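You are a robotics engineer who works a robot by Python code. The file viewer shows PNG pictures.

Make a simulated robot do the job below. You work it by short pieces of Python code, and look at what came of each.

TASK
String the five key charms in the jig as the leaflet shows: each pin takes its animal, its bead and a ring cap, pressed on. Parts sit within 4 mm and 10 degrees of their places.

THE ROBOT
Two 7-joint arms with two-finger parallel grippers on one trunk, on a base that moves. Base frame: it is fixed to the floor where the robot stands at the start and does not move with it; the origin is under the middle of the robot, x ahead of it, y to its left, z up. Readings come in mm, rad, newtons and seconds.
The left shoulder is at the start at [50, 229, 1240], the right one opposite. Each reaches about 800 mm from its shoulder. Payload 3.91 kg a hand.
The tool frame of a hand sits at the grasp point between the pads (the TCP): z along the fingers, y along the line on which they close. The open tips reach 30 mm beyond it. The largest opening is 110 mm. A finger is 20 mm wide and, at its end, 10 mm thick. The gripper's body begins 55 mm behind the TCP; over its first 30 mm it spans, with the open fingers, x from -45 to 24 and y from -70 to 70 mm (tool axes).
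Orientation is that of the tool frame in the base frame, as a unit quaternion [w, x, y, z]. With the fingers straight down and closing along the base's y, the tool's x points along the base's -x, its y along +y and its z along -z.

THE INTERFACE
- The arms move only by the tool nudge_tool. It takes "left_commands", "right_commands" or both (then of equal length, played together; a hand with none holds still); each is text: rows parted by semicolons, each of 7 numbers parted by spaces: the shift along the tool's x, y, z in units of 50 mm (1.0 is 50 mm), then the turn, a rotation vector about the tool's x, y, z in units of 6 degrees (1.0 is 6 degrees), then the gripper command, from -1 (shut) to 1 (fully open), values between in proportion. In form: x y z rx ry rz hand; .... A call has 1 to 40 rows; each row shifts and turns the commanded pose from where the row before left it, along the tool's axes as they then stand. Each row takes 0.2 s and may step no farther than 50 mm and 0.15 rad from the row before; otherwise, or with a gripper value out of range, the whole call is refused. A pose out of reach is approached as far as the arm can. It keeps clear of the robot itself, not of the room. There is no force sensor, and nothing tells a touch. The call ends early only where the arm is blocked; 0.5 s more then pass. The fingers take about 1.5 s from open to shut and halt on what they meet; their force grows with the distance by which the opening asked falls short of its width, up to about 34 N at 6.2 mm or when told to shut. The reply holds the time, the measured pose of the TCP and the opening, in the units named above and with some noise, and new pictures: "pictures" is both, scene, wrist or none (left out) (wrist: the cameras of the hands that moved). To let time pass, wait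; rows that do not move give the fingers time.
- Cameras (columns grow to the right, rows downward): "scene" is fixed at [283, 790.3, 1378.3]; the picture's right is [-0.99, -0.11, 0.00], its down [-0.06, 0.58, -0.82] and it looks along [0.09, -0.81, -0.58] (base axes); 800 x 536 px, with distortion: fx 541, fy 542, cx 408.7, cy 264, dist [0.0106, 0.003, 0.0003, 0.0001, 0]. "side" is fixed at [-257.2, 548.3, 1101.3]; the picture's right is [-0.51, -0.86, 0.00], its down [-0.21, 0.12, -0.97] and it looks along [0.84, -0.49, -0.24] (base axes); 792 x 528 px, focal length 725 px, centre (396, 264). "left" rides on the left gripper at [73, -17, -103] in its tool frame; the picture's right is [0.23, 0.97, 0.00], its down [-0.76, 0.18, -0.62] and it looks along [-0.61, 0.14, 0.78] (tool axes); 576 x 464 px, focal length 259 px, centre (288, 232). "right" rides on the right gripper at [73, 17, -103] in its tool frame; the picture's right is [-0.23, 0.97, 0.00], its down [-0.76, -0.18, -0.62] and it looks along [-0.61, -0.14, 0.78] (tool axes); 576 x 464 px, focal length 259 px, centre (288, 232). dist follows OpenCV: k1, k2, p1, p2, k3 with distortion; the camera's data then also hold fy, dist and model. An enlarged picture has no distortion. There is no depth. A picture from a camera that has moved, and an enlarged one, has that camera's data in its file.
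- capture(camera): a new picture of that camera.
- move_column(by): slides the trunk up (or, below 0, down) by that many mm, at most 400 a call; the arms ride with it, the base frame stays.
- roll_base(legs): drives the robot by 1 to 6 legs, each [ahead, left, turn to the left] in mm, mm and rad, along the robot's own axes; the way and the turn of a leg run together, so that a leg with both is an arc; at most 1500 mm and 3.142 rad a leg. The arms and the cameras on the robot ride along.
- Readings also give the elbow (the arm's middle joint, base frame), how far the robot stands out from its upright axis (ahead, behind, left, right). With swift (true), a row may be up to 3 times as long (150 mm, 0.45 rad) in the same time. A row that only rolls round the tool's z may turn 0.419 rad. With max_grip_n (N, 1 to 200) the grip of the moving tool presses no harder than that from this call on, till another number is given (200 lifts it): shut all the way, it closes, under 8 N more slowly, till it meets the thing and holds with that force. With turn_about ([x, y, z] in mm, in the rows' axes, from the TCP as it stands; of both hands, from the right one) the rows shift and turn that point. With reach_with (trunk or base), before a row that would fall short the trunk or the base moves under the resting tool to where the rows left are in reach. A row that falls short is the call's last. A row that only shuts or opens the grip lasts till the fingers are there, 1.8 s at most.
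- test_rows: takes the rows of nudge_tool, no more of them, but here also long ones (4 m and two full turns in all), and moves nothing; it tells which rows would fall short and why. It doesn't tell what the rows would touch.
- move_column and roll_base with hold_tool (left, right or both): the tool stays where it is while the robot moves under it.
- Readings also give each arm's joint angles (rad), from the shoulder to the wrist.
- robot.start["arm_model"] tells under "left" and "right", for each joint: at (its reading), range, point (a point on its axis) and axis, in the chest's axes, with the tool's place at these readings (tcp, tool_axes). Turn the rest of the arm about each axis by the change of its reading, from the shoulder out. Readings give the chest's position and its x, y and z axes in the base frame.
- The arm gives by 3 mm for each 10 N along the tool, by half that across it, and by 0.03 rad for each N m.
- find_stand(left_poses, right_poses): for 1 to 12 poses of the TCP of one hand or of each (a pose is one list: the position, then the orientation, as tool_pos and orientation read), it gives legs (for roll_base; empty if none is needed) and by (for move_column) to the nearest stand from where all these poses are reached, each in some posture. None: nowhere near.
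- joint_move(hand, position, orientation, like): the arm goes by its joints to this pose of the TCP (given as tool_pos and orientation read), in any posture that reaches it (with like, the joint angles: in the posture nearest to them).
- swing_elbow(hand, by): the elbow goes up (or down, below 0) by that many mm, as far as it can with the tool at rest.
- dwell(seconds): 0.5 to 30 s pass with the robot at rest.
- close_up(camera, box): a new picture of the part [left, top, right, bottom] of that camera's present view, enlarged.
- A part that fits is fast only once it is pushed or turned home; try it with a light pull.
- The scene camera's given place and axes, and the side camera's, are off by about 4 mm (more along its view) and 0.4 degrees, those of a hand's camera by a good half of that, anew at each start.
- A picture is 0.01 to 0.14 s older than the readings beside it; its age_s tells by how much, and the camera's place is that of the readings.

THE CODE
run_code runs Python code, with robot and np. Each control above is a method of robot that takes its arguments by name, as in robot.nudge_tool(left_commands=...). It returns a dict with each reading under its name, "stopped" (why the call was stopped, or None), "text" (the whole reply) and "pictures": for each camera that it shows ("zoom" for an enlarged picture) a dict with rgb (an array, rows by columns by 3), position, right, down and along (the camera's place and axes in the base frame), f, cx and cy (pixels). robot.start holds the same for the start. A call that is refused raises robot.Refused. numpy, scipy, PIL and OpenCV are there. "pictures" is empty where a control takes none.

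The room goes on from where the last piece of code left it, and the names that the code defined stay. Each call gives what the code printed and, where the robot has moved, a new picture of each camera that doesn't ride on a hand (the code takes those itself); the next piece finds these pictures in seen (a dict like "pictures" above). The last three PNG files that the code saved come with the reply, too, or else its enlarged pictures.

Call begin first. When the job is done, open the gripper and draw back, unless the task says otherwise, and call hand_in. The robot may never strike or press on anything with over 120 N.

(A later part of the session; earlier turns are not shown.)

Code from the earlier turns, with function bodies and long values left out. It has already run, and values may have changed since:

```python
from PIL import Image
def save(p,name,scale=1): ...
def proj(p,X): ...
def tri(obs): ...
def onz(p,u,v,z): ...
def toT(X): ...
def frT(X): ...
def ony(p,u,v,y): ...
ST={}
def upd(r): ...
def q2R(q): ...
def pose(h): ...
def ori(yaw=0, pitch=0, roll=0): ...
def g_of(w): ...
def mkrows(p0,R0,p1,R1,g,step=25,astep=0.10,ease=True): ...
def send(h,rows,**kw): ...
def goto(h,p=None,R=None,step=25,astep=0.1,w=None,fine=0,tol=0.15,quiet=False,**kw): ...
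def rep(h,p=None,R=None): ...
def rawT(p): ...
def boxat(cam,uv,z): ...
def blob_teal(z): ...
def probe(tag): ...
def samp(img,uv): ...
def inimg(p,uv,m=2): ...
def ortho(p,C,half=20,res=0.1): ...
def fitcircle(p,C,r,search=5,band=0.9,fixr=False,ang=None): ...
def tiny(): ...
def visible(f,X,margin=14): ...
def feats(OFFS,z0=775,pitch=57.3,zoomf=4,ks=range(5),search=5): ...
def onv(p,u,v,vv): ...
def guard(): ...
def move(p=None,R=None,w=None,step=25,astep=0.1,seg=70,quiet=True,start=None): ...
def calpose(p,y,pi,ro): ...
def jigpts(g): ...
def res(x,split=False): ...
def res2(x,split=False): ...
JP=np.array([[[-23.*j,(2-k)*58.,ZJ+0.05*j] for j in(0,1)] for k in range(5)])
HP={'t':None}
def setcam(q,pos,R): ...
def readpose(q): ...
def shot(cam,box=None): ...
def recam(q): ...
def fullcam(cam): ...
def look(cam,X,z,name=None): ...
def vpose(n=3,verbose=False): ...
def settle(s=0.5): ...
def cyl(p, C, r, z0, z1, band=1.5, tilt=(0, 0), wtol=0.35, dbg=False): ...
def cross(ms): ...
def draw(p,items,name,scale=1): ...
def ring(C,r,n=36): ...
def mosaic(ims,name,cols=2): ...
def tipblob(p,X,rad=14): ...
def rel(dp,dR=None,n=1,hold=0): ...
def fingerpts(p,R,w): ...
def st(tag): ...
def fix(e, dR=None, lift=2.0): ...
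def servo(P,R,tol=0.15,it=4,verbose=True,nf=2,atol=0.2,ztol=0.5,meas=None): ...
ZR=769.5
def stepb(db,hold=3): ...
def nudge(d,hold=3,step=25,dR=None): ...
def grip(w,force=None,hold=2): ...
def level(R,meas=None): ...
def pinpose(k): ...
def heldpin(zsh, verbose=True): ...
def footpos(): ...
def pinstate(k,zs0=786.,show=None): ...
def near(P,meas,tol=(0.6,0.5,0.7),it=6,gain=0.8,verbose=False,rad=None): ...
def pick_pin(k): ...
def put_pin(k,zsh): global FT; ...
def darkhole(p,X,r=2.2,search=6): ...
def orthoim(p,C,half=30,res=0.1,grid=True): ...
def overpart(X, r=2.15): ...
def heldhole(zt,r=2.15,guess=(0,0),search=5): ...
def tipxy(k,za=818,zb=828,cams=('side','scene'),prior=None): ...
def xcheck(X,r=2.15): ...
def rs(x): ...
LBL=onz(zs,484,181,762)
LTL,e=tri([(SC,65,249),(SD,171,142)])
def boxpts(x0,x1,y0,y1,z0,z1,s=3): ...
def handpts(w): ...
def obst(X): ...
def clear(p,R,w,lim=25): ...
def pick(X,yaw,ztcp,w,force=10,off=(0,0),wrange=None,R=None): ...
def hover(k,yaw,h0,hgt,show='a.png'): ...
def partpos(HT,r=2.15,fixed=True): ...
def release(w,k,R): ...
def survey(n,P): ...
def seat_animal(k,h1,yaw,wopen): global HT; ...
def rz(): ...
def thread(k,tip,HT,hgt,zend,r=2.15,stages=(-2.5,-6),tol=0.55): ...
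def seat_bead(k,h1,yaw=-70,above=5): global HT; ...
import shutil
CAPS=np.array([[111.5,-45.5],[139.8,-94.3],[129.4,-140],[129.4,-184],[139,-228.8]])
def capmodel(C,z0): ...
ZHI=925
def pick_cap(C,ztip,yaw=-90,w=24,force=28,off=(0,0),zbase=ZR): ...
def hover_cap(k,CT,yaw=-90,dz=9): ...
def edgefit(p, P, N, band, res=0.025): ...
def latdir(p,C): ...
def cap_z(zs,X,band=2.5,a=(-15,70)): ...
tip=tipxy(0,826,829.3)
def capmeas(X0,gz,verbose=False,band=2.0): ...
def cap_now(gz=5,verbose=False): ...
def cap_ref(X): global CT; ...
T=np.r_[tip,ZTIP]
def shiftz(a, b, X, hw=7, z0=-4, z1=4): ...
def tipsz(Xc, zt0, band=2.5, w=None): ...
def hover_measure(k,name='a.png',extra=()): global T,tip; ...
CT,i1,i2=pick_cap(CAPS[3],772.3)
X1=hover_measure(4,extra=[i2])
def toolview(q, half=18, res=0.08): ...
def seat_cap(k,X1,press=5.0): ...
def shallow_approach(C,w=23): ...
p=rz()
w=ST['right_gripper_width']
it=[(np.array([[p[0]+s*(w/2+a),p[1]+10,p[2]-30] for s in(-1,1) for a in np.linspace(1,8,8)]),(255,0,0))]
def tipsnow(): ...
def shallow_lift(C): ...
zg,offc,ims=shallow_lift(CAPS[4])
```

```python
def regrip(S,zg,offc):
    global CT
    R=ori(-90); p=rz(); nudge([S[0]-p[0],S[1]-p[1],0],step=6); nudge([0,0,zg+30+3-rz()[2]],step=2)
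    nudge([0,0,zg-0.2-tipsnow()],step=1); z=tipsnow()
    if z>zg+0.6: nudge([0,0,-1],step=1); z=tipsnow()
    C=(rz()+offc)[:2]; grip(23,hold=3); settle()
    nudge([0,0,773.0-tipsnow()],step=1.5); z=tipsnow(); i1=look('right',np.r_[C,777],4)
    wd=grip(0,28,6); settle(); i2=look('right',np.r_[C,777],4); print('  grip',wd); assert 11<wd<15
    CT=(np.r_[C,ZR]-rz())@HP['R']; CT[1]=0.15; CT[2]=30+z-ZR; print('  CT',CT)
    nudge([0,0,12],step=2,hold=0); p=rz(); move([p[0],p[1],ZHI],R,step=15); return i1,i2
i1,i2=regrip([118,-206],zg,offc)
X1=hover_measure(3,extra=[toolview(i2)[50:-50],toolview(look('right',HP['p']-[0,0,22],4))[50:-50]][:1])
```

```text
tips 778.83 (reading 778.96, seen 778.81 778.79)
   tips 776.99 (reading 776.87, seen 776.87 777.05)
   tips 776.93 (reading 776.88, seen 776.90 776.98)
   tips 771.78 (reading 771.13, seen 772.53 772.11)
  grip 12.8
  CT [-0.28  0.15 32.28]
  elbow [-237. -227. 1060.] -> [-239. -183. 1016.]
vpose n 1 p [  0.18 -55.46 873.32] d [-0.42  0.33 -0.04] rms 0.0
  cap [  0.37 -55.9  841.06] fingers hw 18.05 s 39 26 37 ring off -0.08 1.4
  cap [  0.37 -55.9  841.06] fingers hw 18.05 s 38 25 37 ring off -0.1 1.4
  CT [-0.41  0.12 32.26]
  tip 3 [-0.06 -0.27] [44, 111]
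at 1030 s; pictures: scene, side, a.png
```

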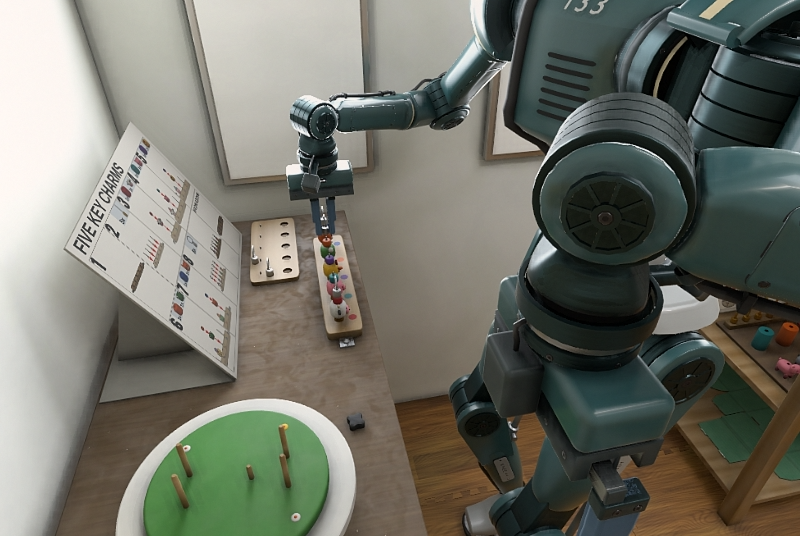

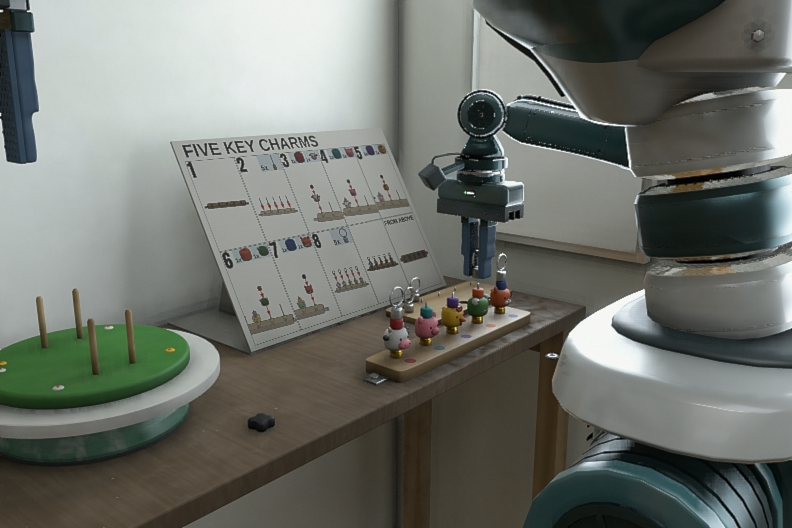

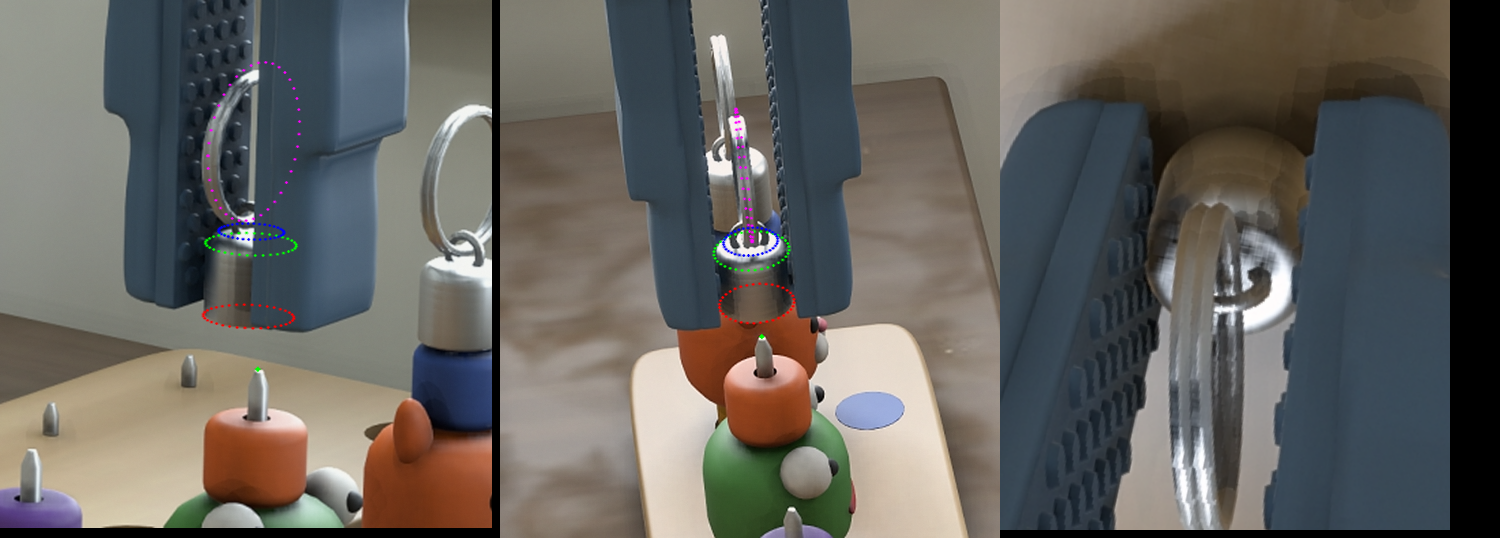

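```python
assert seat_cap(3,X1); shutil.copy('a.png','c.png')
move([110,-90,ZHI],ori(-90),w=23)
G=shallow_approach(CAPS[1]); rep('right')
p=rz(); w=ST['right_gripper_width']
it=[(np.array([[p[0]+s*(w/2+a),p[1]+10,p[2]-30] for s in(-1,1) for a in np.linspace(1,8,8)]),(255,0,0))]
mosaic([draw(look('side',[*CAPS[1],785],12),it,None),draw(look('scene',[*CAPS[1],785],12),it,None)],'a.png')
```

```text
near: 3 tries, left [ 0.11 -0.42 -0.37]
   0 cap-tip [-0.27 -0.4   0.34] lag -0.0
   1 cap-tip [-0.15  0.28 -1.99] lag -0.4
   2 cap-tip [-0.12  0.03 -4.29] lag -0.7
   3 cap-tip [-0.27 -0.6  -6.5 ] lag -0.9
  pressed [ 0.58 -0.33 -7.44] None
  pull: cap-tip [ 0.01 -0.31 -7.13] animal rise 0.2
  pull: cap-tip [ 0.07  0.05 -5.78] animal rise 1.4
  pull: cap-tip [ 0.14  0.06 -3.91] animal rise 3.3
  back [-0.22 -0.26 -7.25] fast True
  elbow [-242. -218. 1051.] -> [-254. -173. 1005.]
  clear ['finger-leaflet 17.1', 'finger-table 17.9', 'body-leaflet 15.9']
  near: 2 tries, left [-0.01 -0.6  -0.45]
  near: 0 tries, left [ 0.33 -0.76  0.33]
  reading [139.56 -90.96 812.07] tips [782.7   34.36 779.97  26.49]
right T[139.17 -91.61 812.1 ] w=22.8 elbow[-154. -149. 1032.] t=1062
at 1062 s; pictures: scene, side, c.png, a.png
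```

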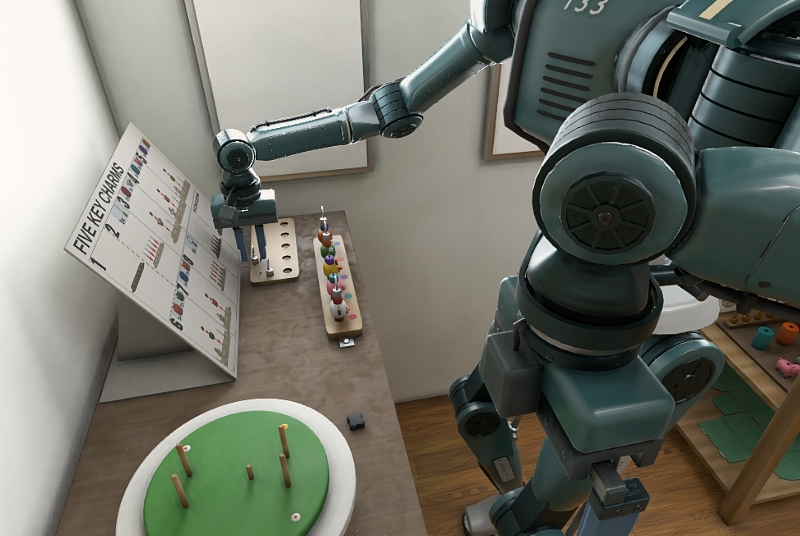

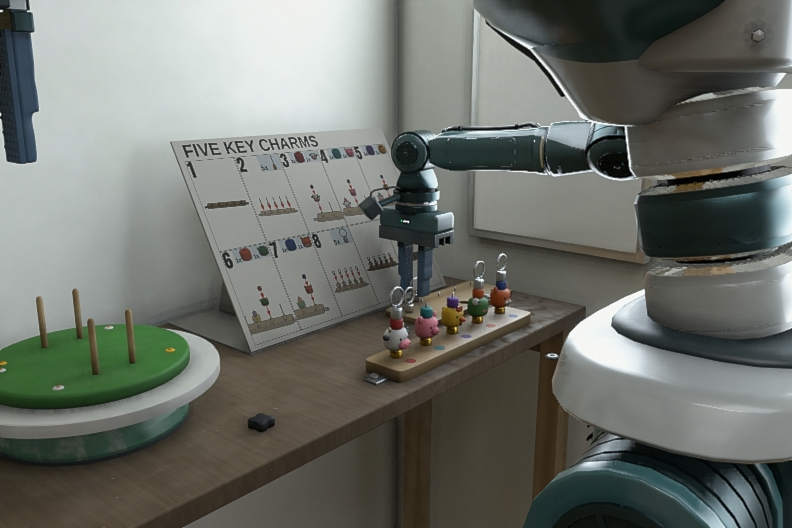

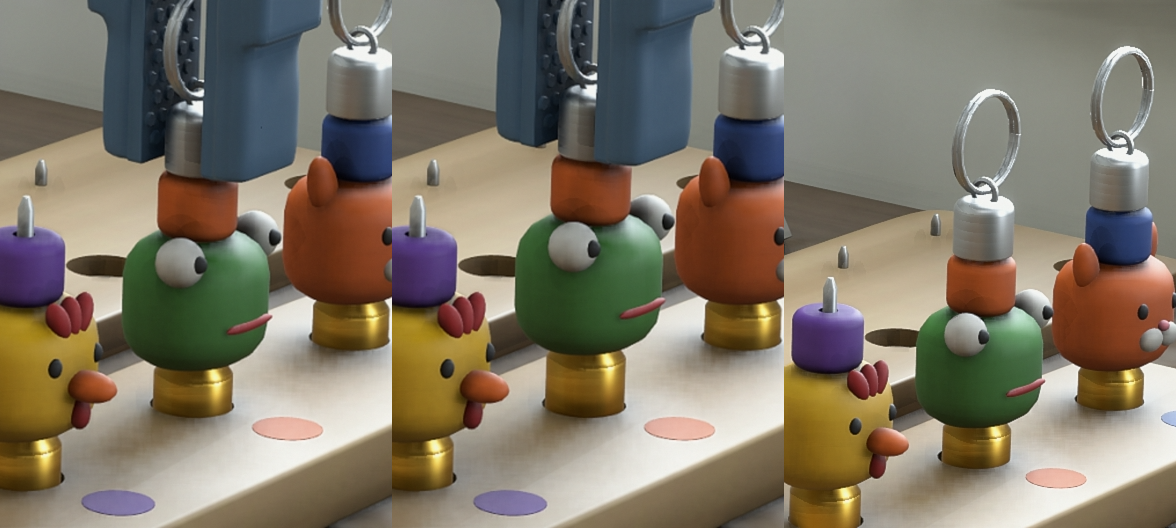

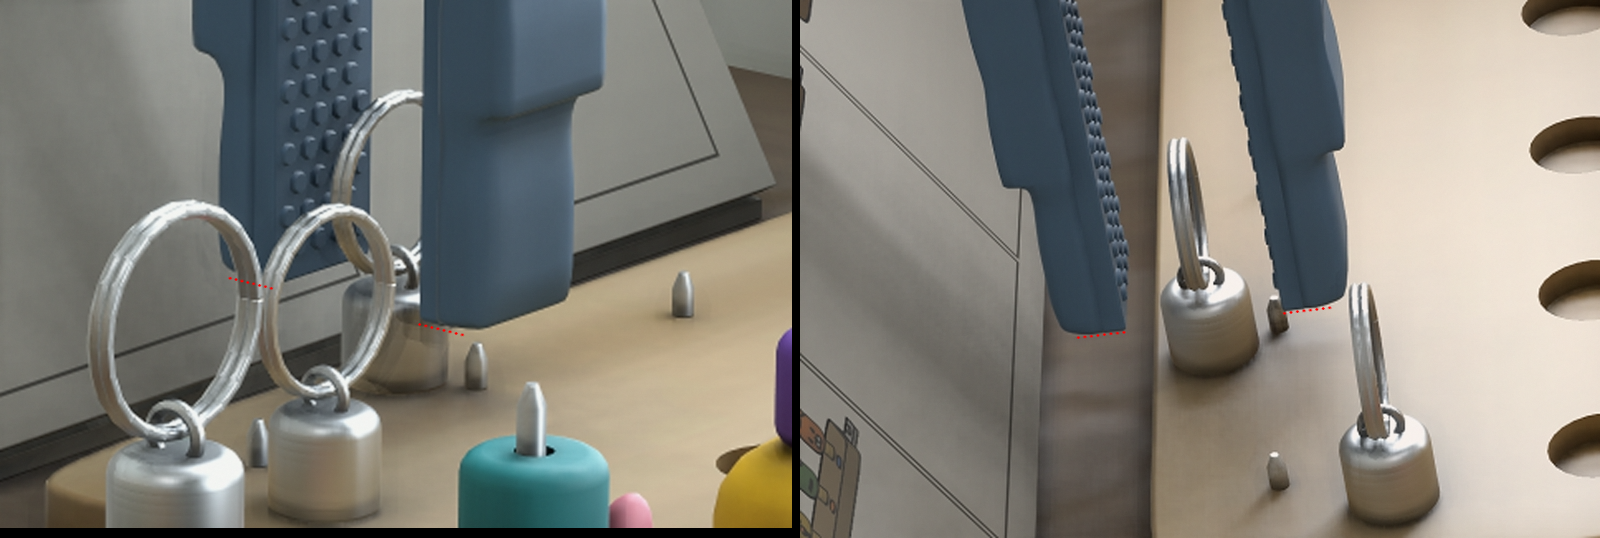

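```python
zg,offc,ims=shallow_lift(CAPS[1])
mosaic(ims,'b.png',3)
i1,i2=regrip([118,-162],zg,offc)
X1=hover_measure(2,extra=[toolview(i2)[50:-50]])
```

```text
tips 782.49 (reading 782.07, seen 782.70 779.97)
   tips 777.61 (reading 776.95, seen 777.95 775.77)
   tips 777.60 (reading 776.95, seen 777.80 777.92)
  grip 13.4
   tips 780.93 (reading 781.32, seen 780.84 780.82)
   tips 777.86 (reading 777.80, seen 777.85 777.90)
   tips 776.74 (reading 776.93, seen 776.75 776.63)
   tips 773.02 (reading 772.34, seen 770.09 773.36)
  grip 12.8
  CT [-1.69  0.15 33.52]
vpose: no features
  cap [  1.89   1.26 838.34] fingers hw 18.25 s 103 16 61 ring off 0.02 1.2
  cap [  1.86   1.18 838.31] fingers hw 18.23 s 102 21 61 ring off 0.07 1.2
  CT [-0.63  0.65 35.92]
  tip 2 [0.34 0.26] [57, 104]
at 1091 s; pictures: scene, side, b.png, a.png
```

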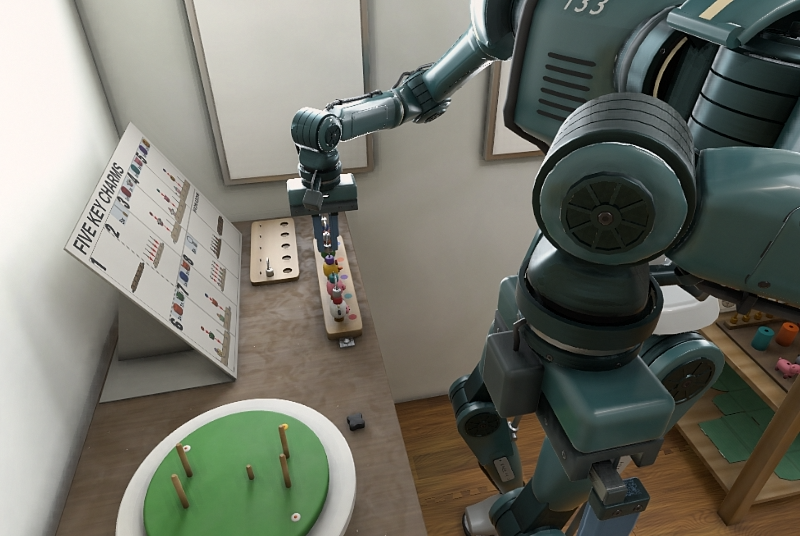

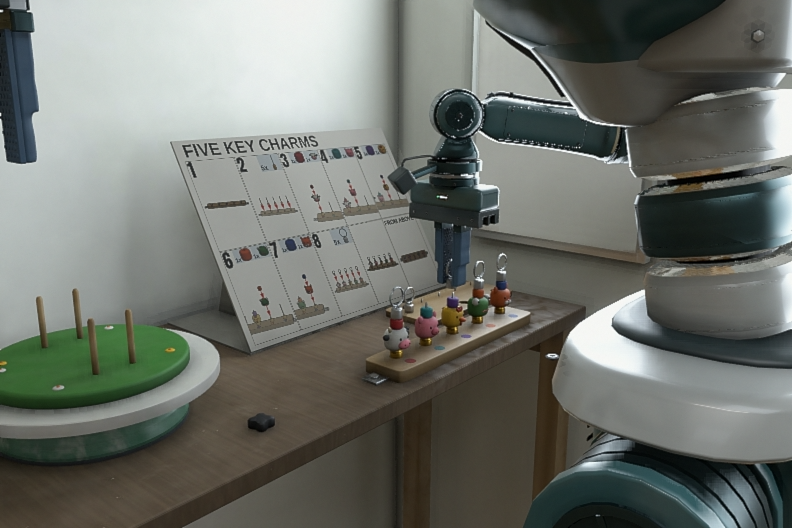

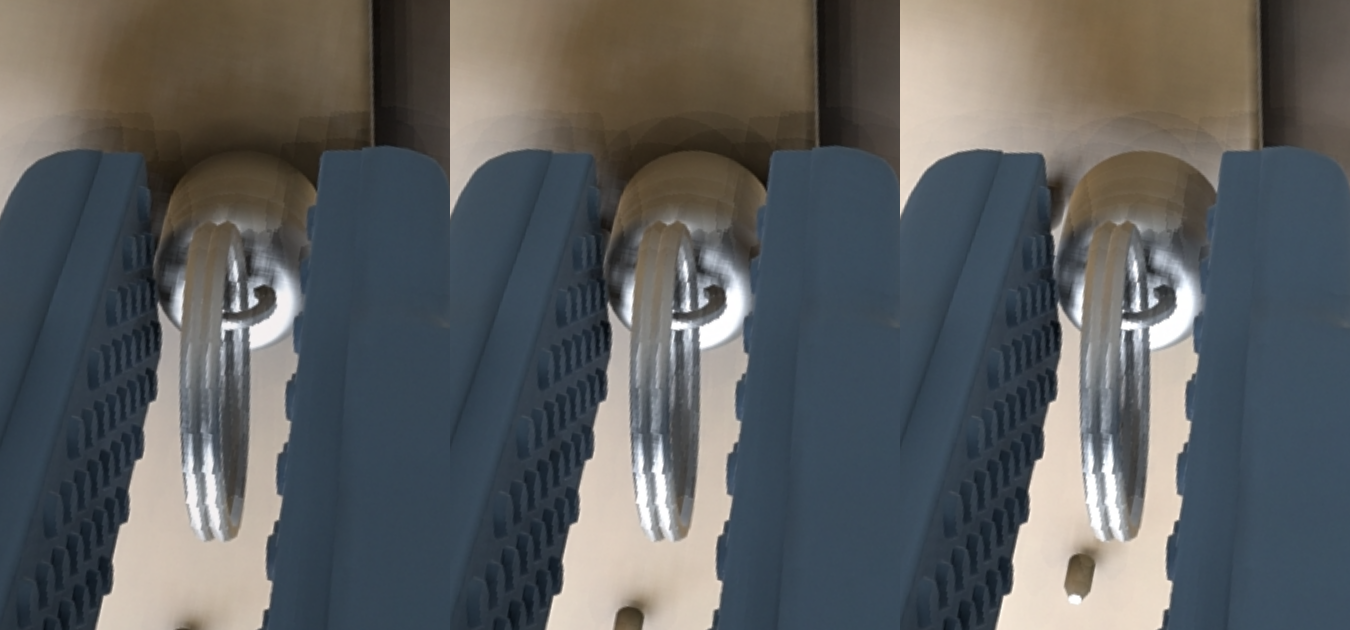

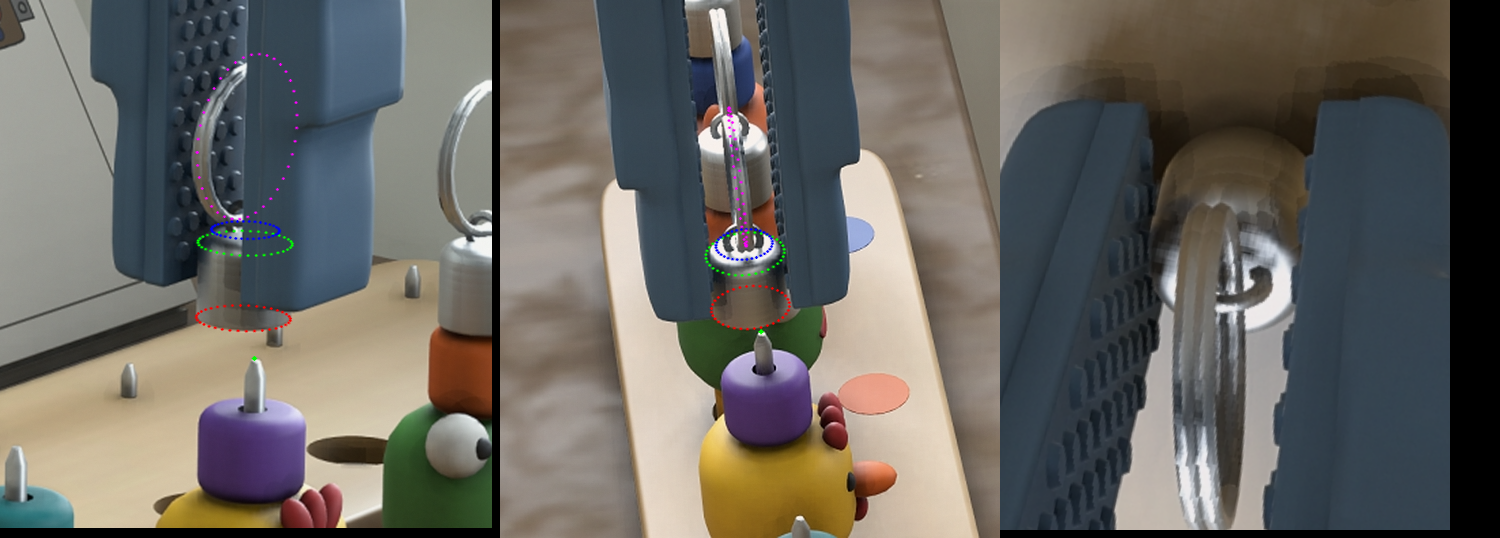

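```python
assert seat_cap(2,X1); shutil.copy('a.png','c.png')
move([100,-44,ZHI],ori(-90),w=23)
G=shallow_approach(CAPS[0]); rep('right')
p=rz(); w=ST['right_gripper_width']
it=[(np.array([[p[0]+s*(w/2+a),p[1]+10,p[2]-30] for s in(-1,1) for a in np.linspace(1,8,8)]),(255,0,0))]
mosaic([draw(look('side',[*CAPS[0],785],12),it,None),draw(look('scene',[*CAPS[0],785],12),it,None)],'a.png')
```

```text
near: 2 tries, left [-0.06  0.07  0.38]
   0 cap-tip [-0.17 -0.88 -0.93] lag -0.5
   1 cap-tip [ 0.08 -0.01 -2.92] lag -0.5
   2 cap-tip [-0.07 -0.13 -5.  ] lag -0.6
   3 cap-tip [-0.12 -0.1  -7.15] lag -0.8
  pressed [ 0.8   0.42 -7.73] None
  pull: cap-tip [ 1.14  0.19 -7.23] animal rise 0.4
  pull: cap-tip [ 0.47 -0.21 -5.68] animal rise 2.0
  pull: cap-tip [ 0.42 -0.13 -4.48] animal rise 3.2
  back [-0.27 -0.01 -7.12] fast True
  clear ['finger-table 17.9']
  near: 2 tries, left [-0.69  0.66  0.33]
  near: 0 tries, left [ 0.19  0.48 -0.72]
  reading [112.14 -44.55 813.12] tips [782.22  63.41 782.39  61.17]
right T[111.55 -44.3  812.8 ] w=22.9 elbow[-166. -158. 1035.] t=1121
at 1121 s; pictures: scene, side, c.png, a.png
```

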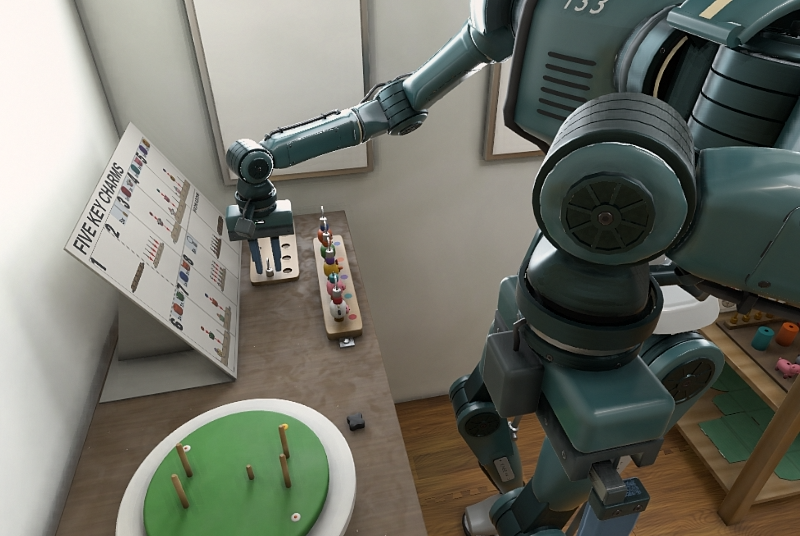

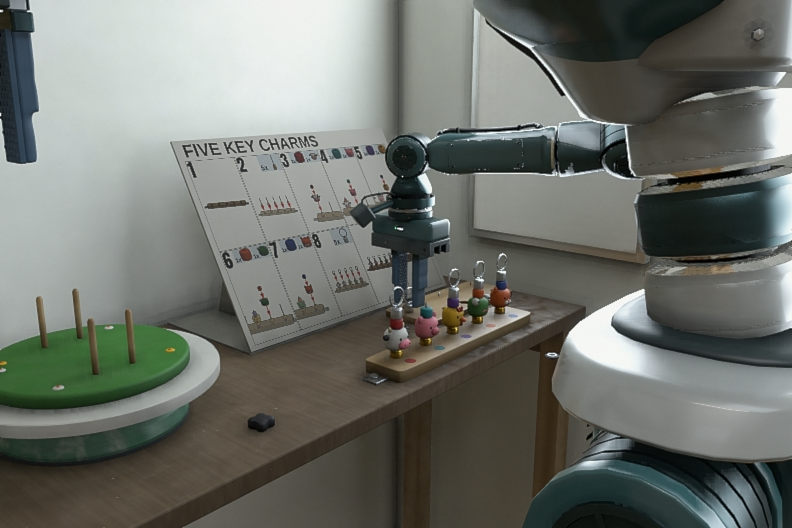

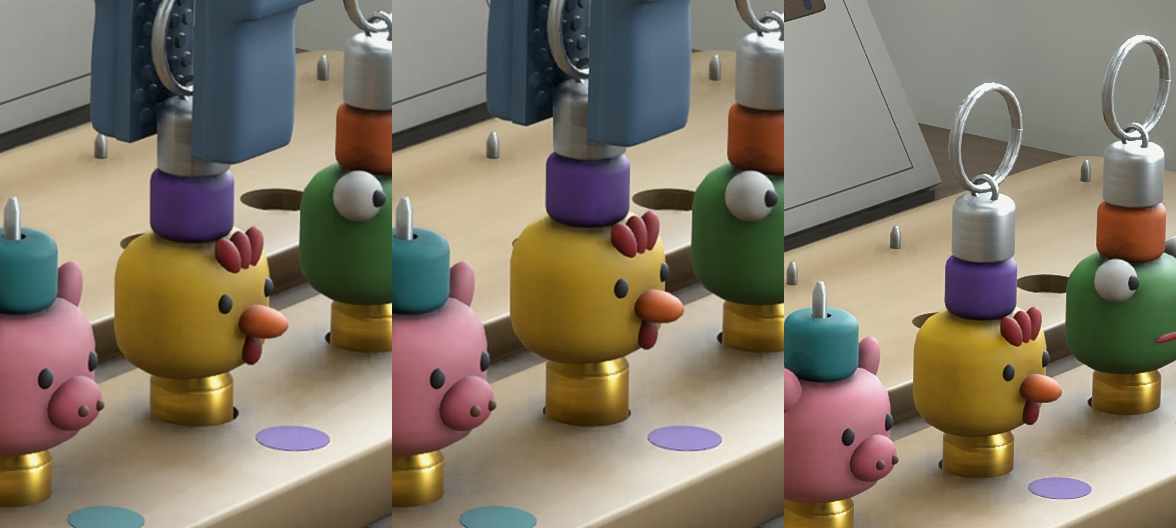

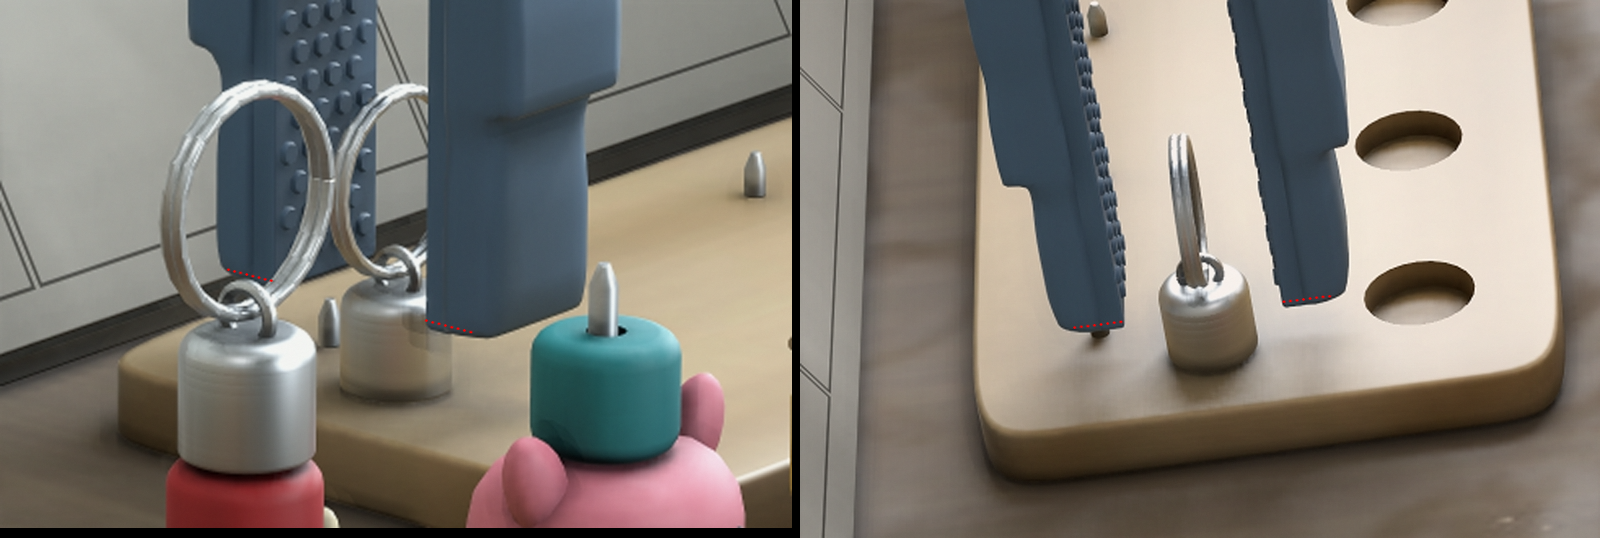

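```python
zg,offc,ims=shallow_lift(CAPS[0])
i1,i2=regrip([116,-118],zg,offc)
X1=hover_measure(1,extra=[toolview(i2)[50:-50]])
```

```text
tips 782.47 (reading 783.12, seen 782.22 782.39)
   tips 777.86 (reading 777.77, seen 777.90 779.92)
   tips 778.07 (reading 777.77, seen 777.97 778.32)
  grip 13.1
   tips 781.72 (reading 781.88, seen 781.73 781.63)
   tips 777.89 (reading 777.21, seen 778.06 778.06)
   tips 777.88 (reading 777.21, seen 778.08 778.01)
   tips 773.40 (reading 773.30, seen 773.27 773.57)
  grip 12.6
  CT [ 0.63  0.15 33.9 ]
vpose n 1 p [  1.21  55.78 874.79] d [-0.41  0.33 -0.22] rms 0.0
  cap [  1.5   57.2  841.12] fingers hw 18.25 s 101 35 58 ring off 0.02 1.2
  cap [  1.47  57.19 841.12] fingers hw 18.25 s 102 33 58 ring off -0.28 1.45
  CT [ 1.46  0.29 33.67]
  tip 1 [-0.32  0.08] [57, 94]
at 1150 s; pictures: scene, side, a.png
```

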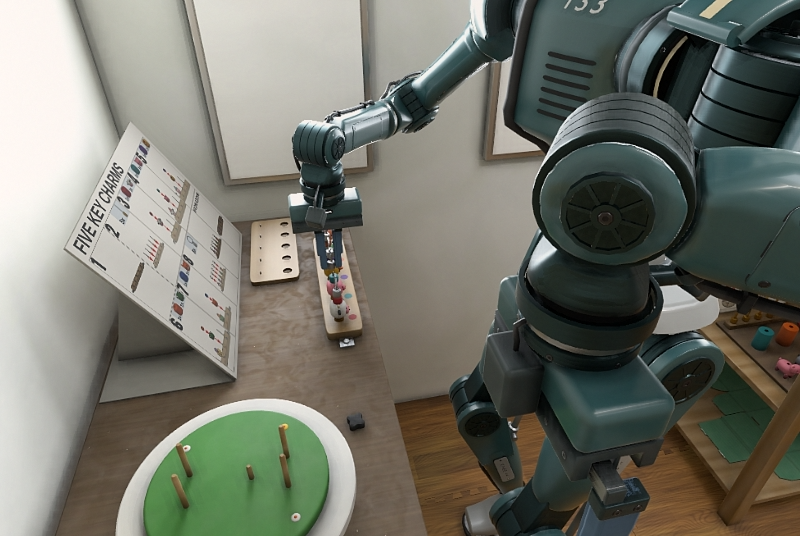

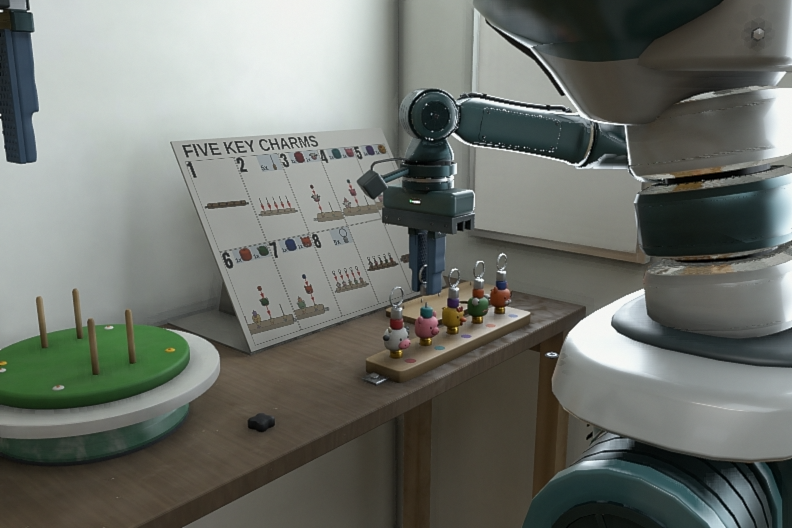

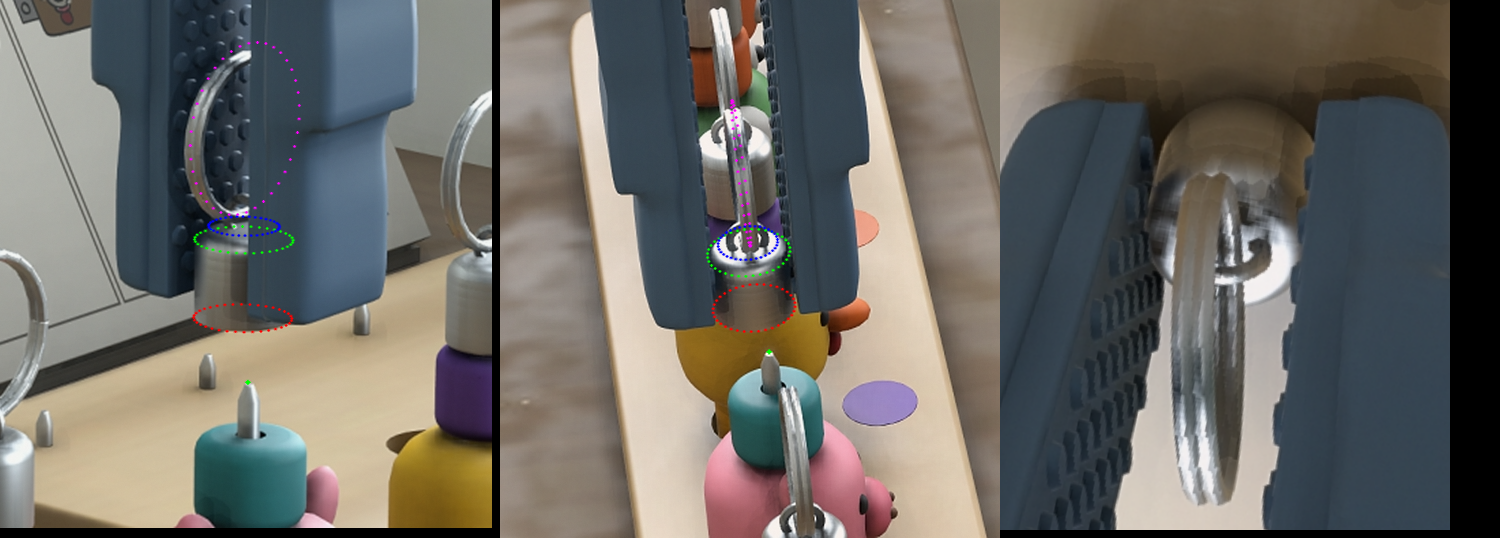

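```python
assert seat_cap(1,X1); shutil.copy('a.png','c.png')
move([20,60,940],ori(0),w=60); ims=[]; res_=[]
for k in range(5):
    v=JP[k,0,1]; move([40,v-16,940],ori(0)); settle(); vpose(5)
    z=look('right',[0,v,825],4); ims.append(orthoim(z,[0,v,852],20,0.1))
mosaic(ims,'a.png',3)
```

```text
near: 8 tries, left [ 0.34 -0.42 -0.31]
   0 cap-tip [-0.08 -0.35 -0.05] lag -0.4
   1 cap-tip [ 0.41 -0.35 -2.26] lag -0.6
   2 cap-tip [ 0.39 -0.56 -4.33] lag -0.6
   3 cap-tip [-0.42  0.62 -6.33] lag -0.6
  pressed [ 0.93  0.77 -7.63] None
  pull: cap-tip [ 0.26 -0.26 -7.17] animal rise 0.7
  pull: cap-tip [ 0.27 -0.24 -6.26] animal rise 1.7
  pull: cap-tip [ 0.3  -0.21 -4.4 ] animal rise 3.4
  back [-0.25  0.04 -7.26] fast True
  elbow [-171. -229. 1118.] -> [-186. -209. 1072.]
  elbow [-212. -237. 1099.] -> [-220. -210. 1051.]
  elbow [-236. -243. 1092.] -> [-237. -211. 1042.]
at 1190 s; pictures: scene, side, c.png, a.png
```

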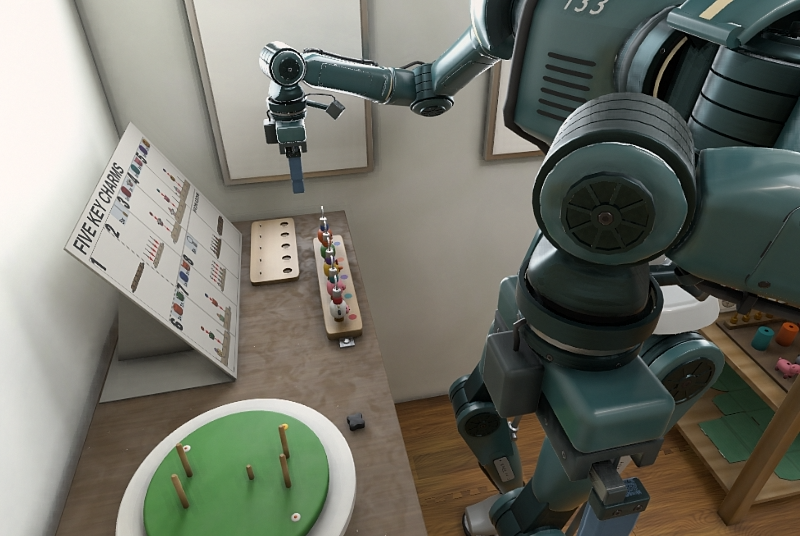

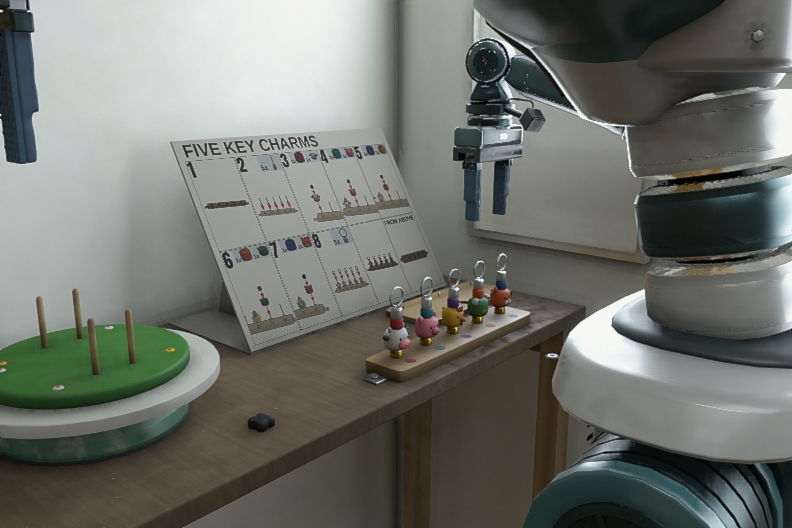

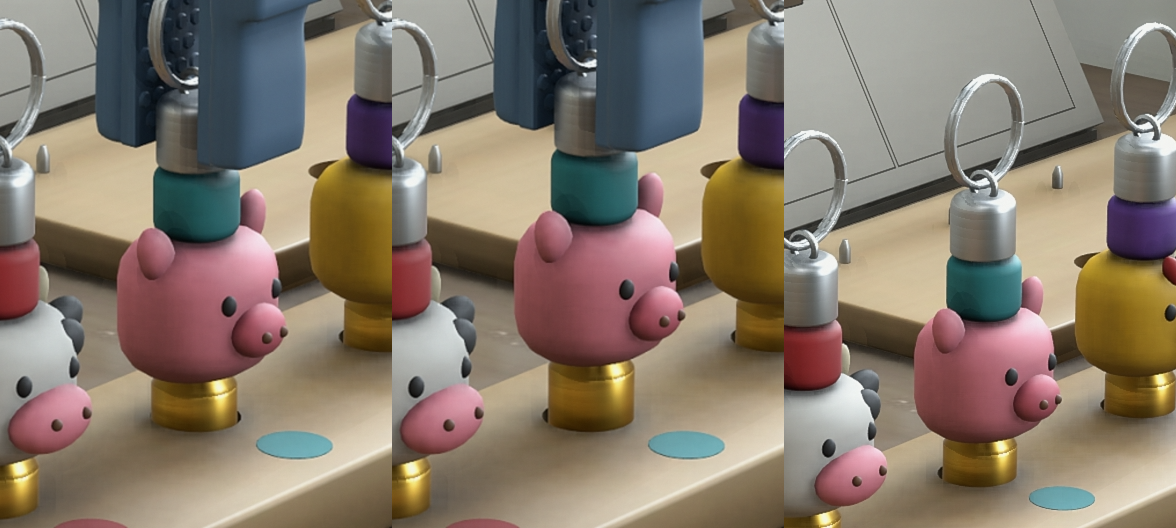

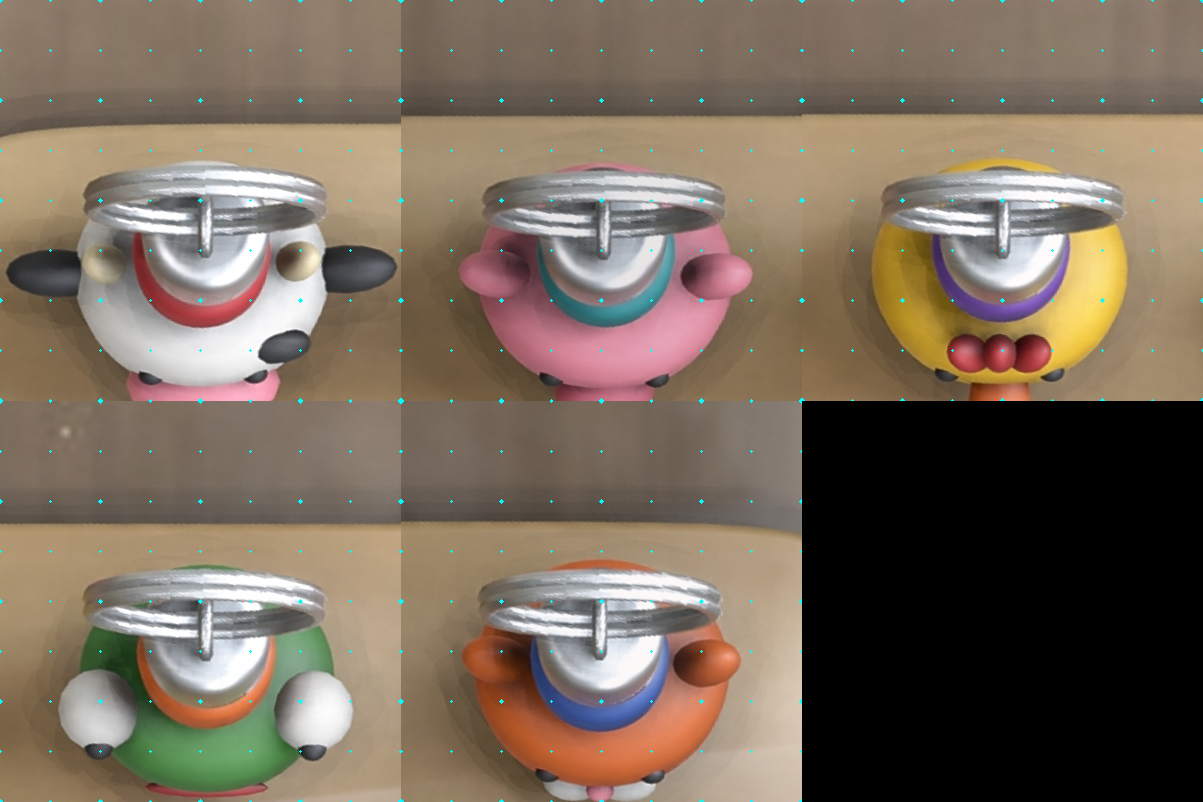

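```python
move([60,-60,975],ori(0),w=110); move([70,-100,975],ori(0,-20)); settle()
tl=np.array([LTL[0]-LBL[0],0,LTL[2]-LBL[2]]); tl/=np.linalg.norm(tl)
C=np.array([LBL[0],-120,LBL[2]])+tl*75
z=look('right',C,2.6)
a=np.arange(45,-45,-0.15); b=np.arange(85,-85,-0.15)
X=C+a[:,None,None]*tl+b[None,:,None]*np.array([0,1.,0])
Image.fromarray(np.clip(samp(z['rgb'].astype(np.float32),proj(z,X)),0,255).astype(np.uint8)).save('b.png')
move([40,40,990],ori(0)); move([-30,200,1010],ori(0)); settle(1.0); rep('right'); rep('left')
for k in range(5):
    H=JP[k,0]; zs=look('side',[0,H[1],815],6); zc=look('scene',[0,H[1],815],6)
    x,_=cross([cyl(q,H,6.95,827,835,band=2,wtol=0.25) for q in(zs,zc)])
    dz,s=cap_z(zs,np.r_[x,825.0],band=2,a=(-60,60)); print(k,'cap offset',x-H[:2],'foot z %.1f'%(825+dz))
save(look('side',[0,5,812],4),'a.png',1.3)
```

```text
elbow [-249. -254. 1102.] -> [-253. -227. 1061.]
right T[ -29.22  199.64 1009.4 ] w=109.5 elbow[ -49.  -92. 1141.] t=1201
left T[ -95.8   629.62 1087.6 ] w=110.0 elbow[-353.  784. 1238.] t=1201
0 cap offset [-0.08 -0.59] foot z 825.1
1 cap offset [-0.4  -0.46] foot z 825.0
2 cap offset [-0.41 -0.16] foot z 825.0
3 cap offset [-0.28 -0.74] foot z 825.0
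4 cap offset [-0.42  0.19] foot z 825.1
at 1201 s; pictures: scene, side, b.png, a.png
```

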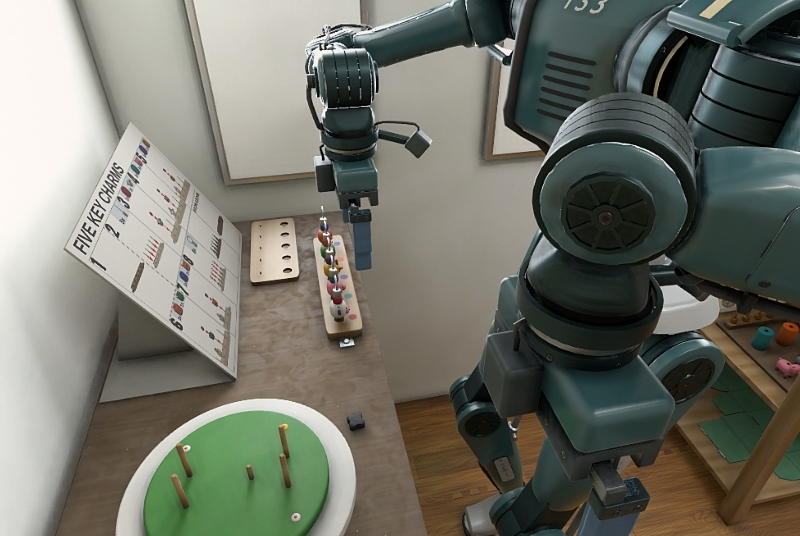

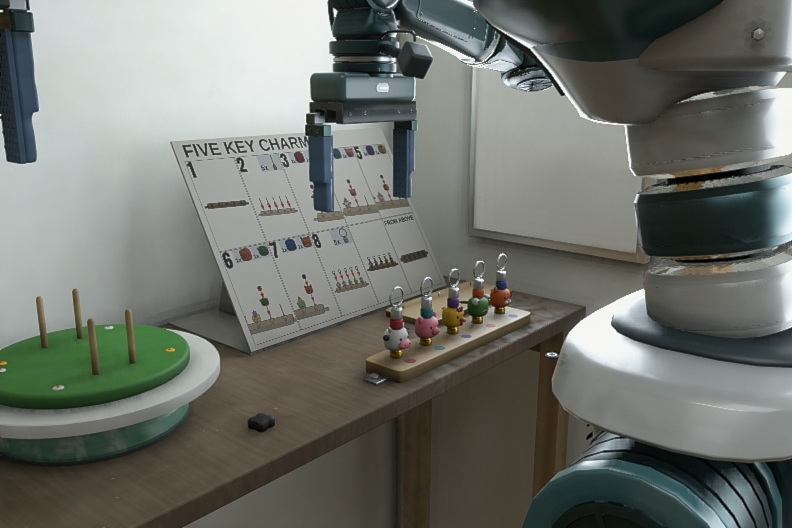

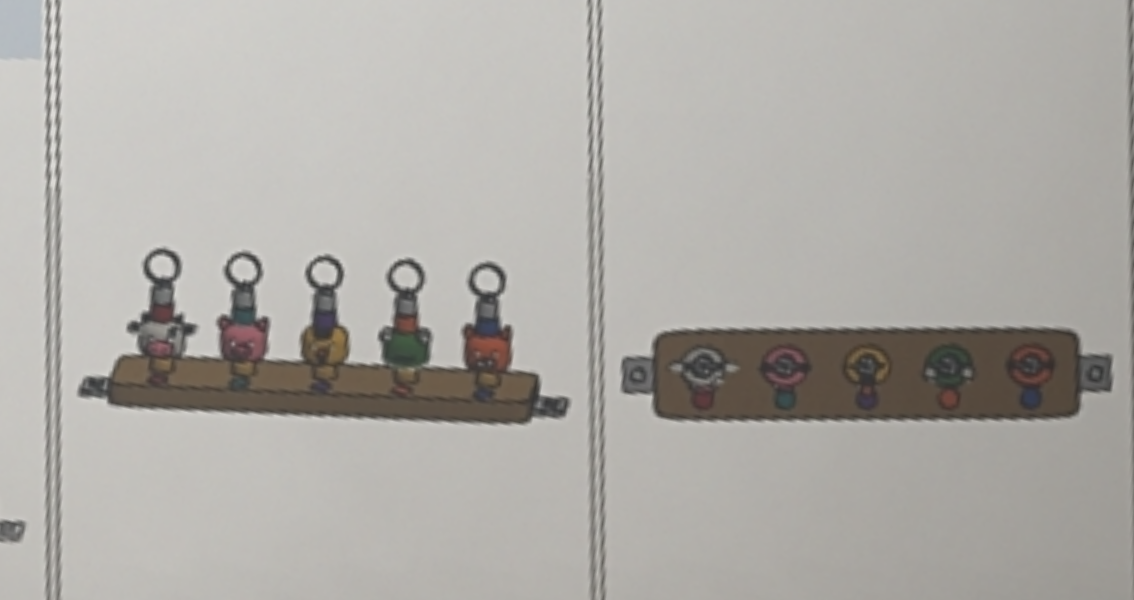

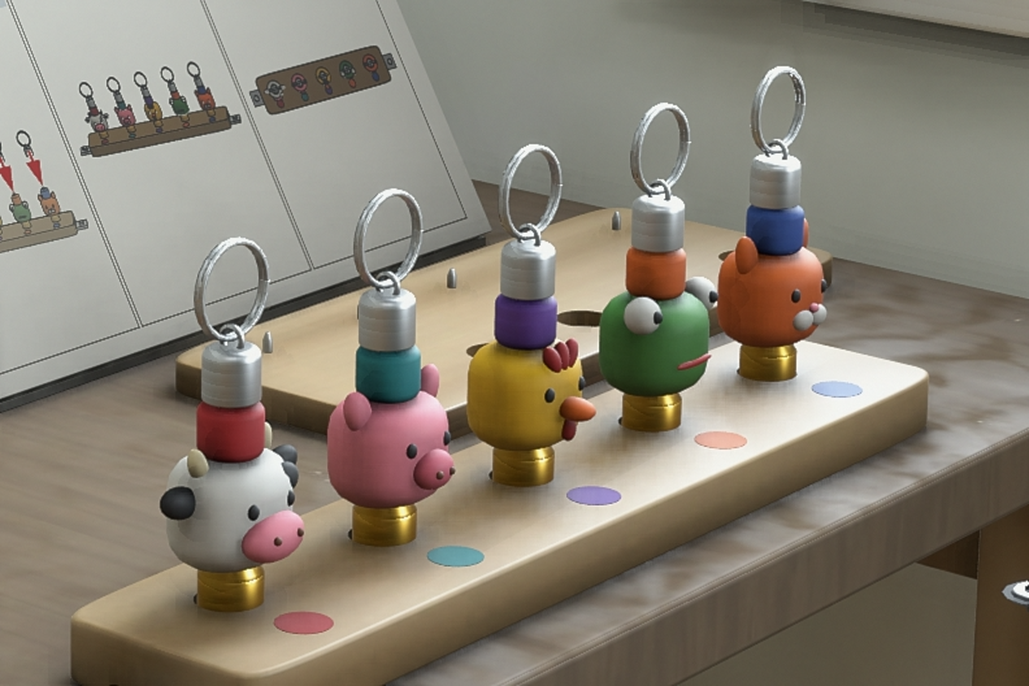

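Request:
hand_in()

```text
Handed in.
```

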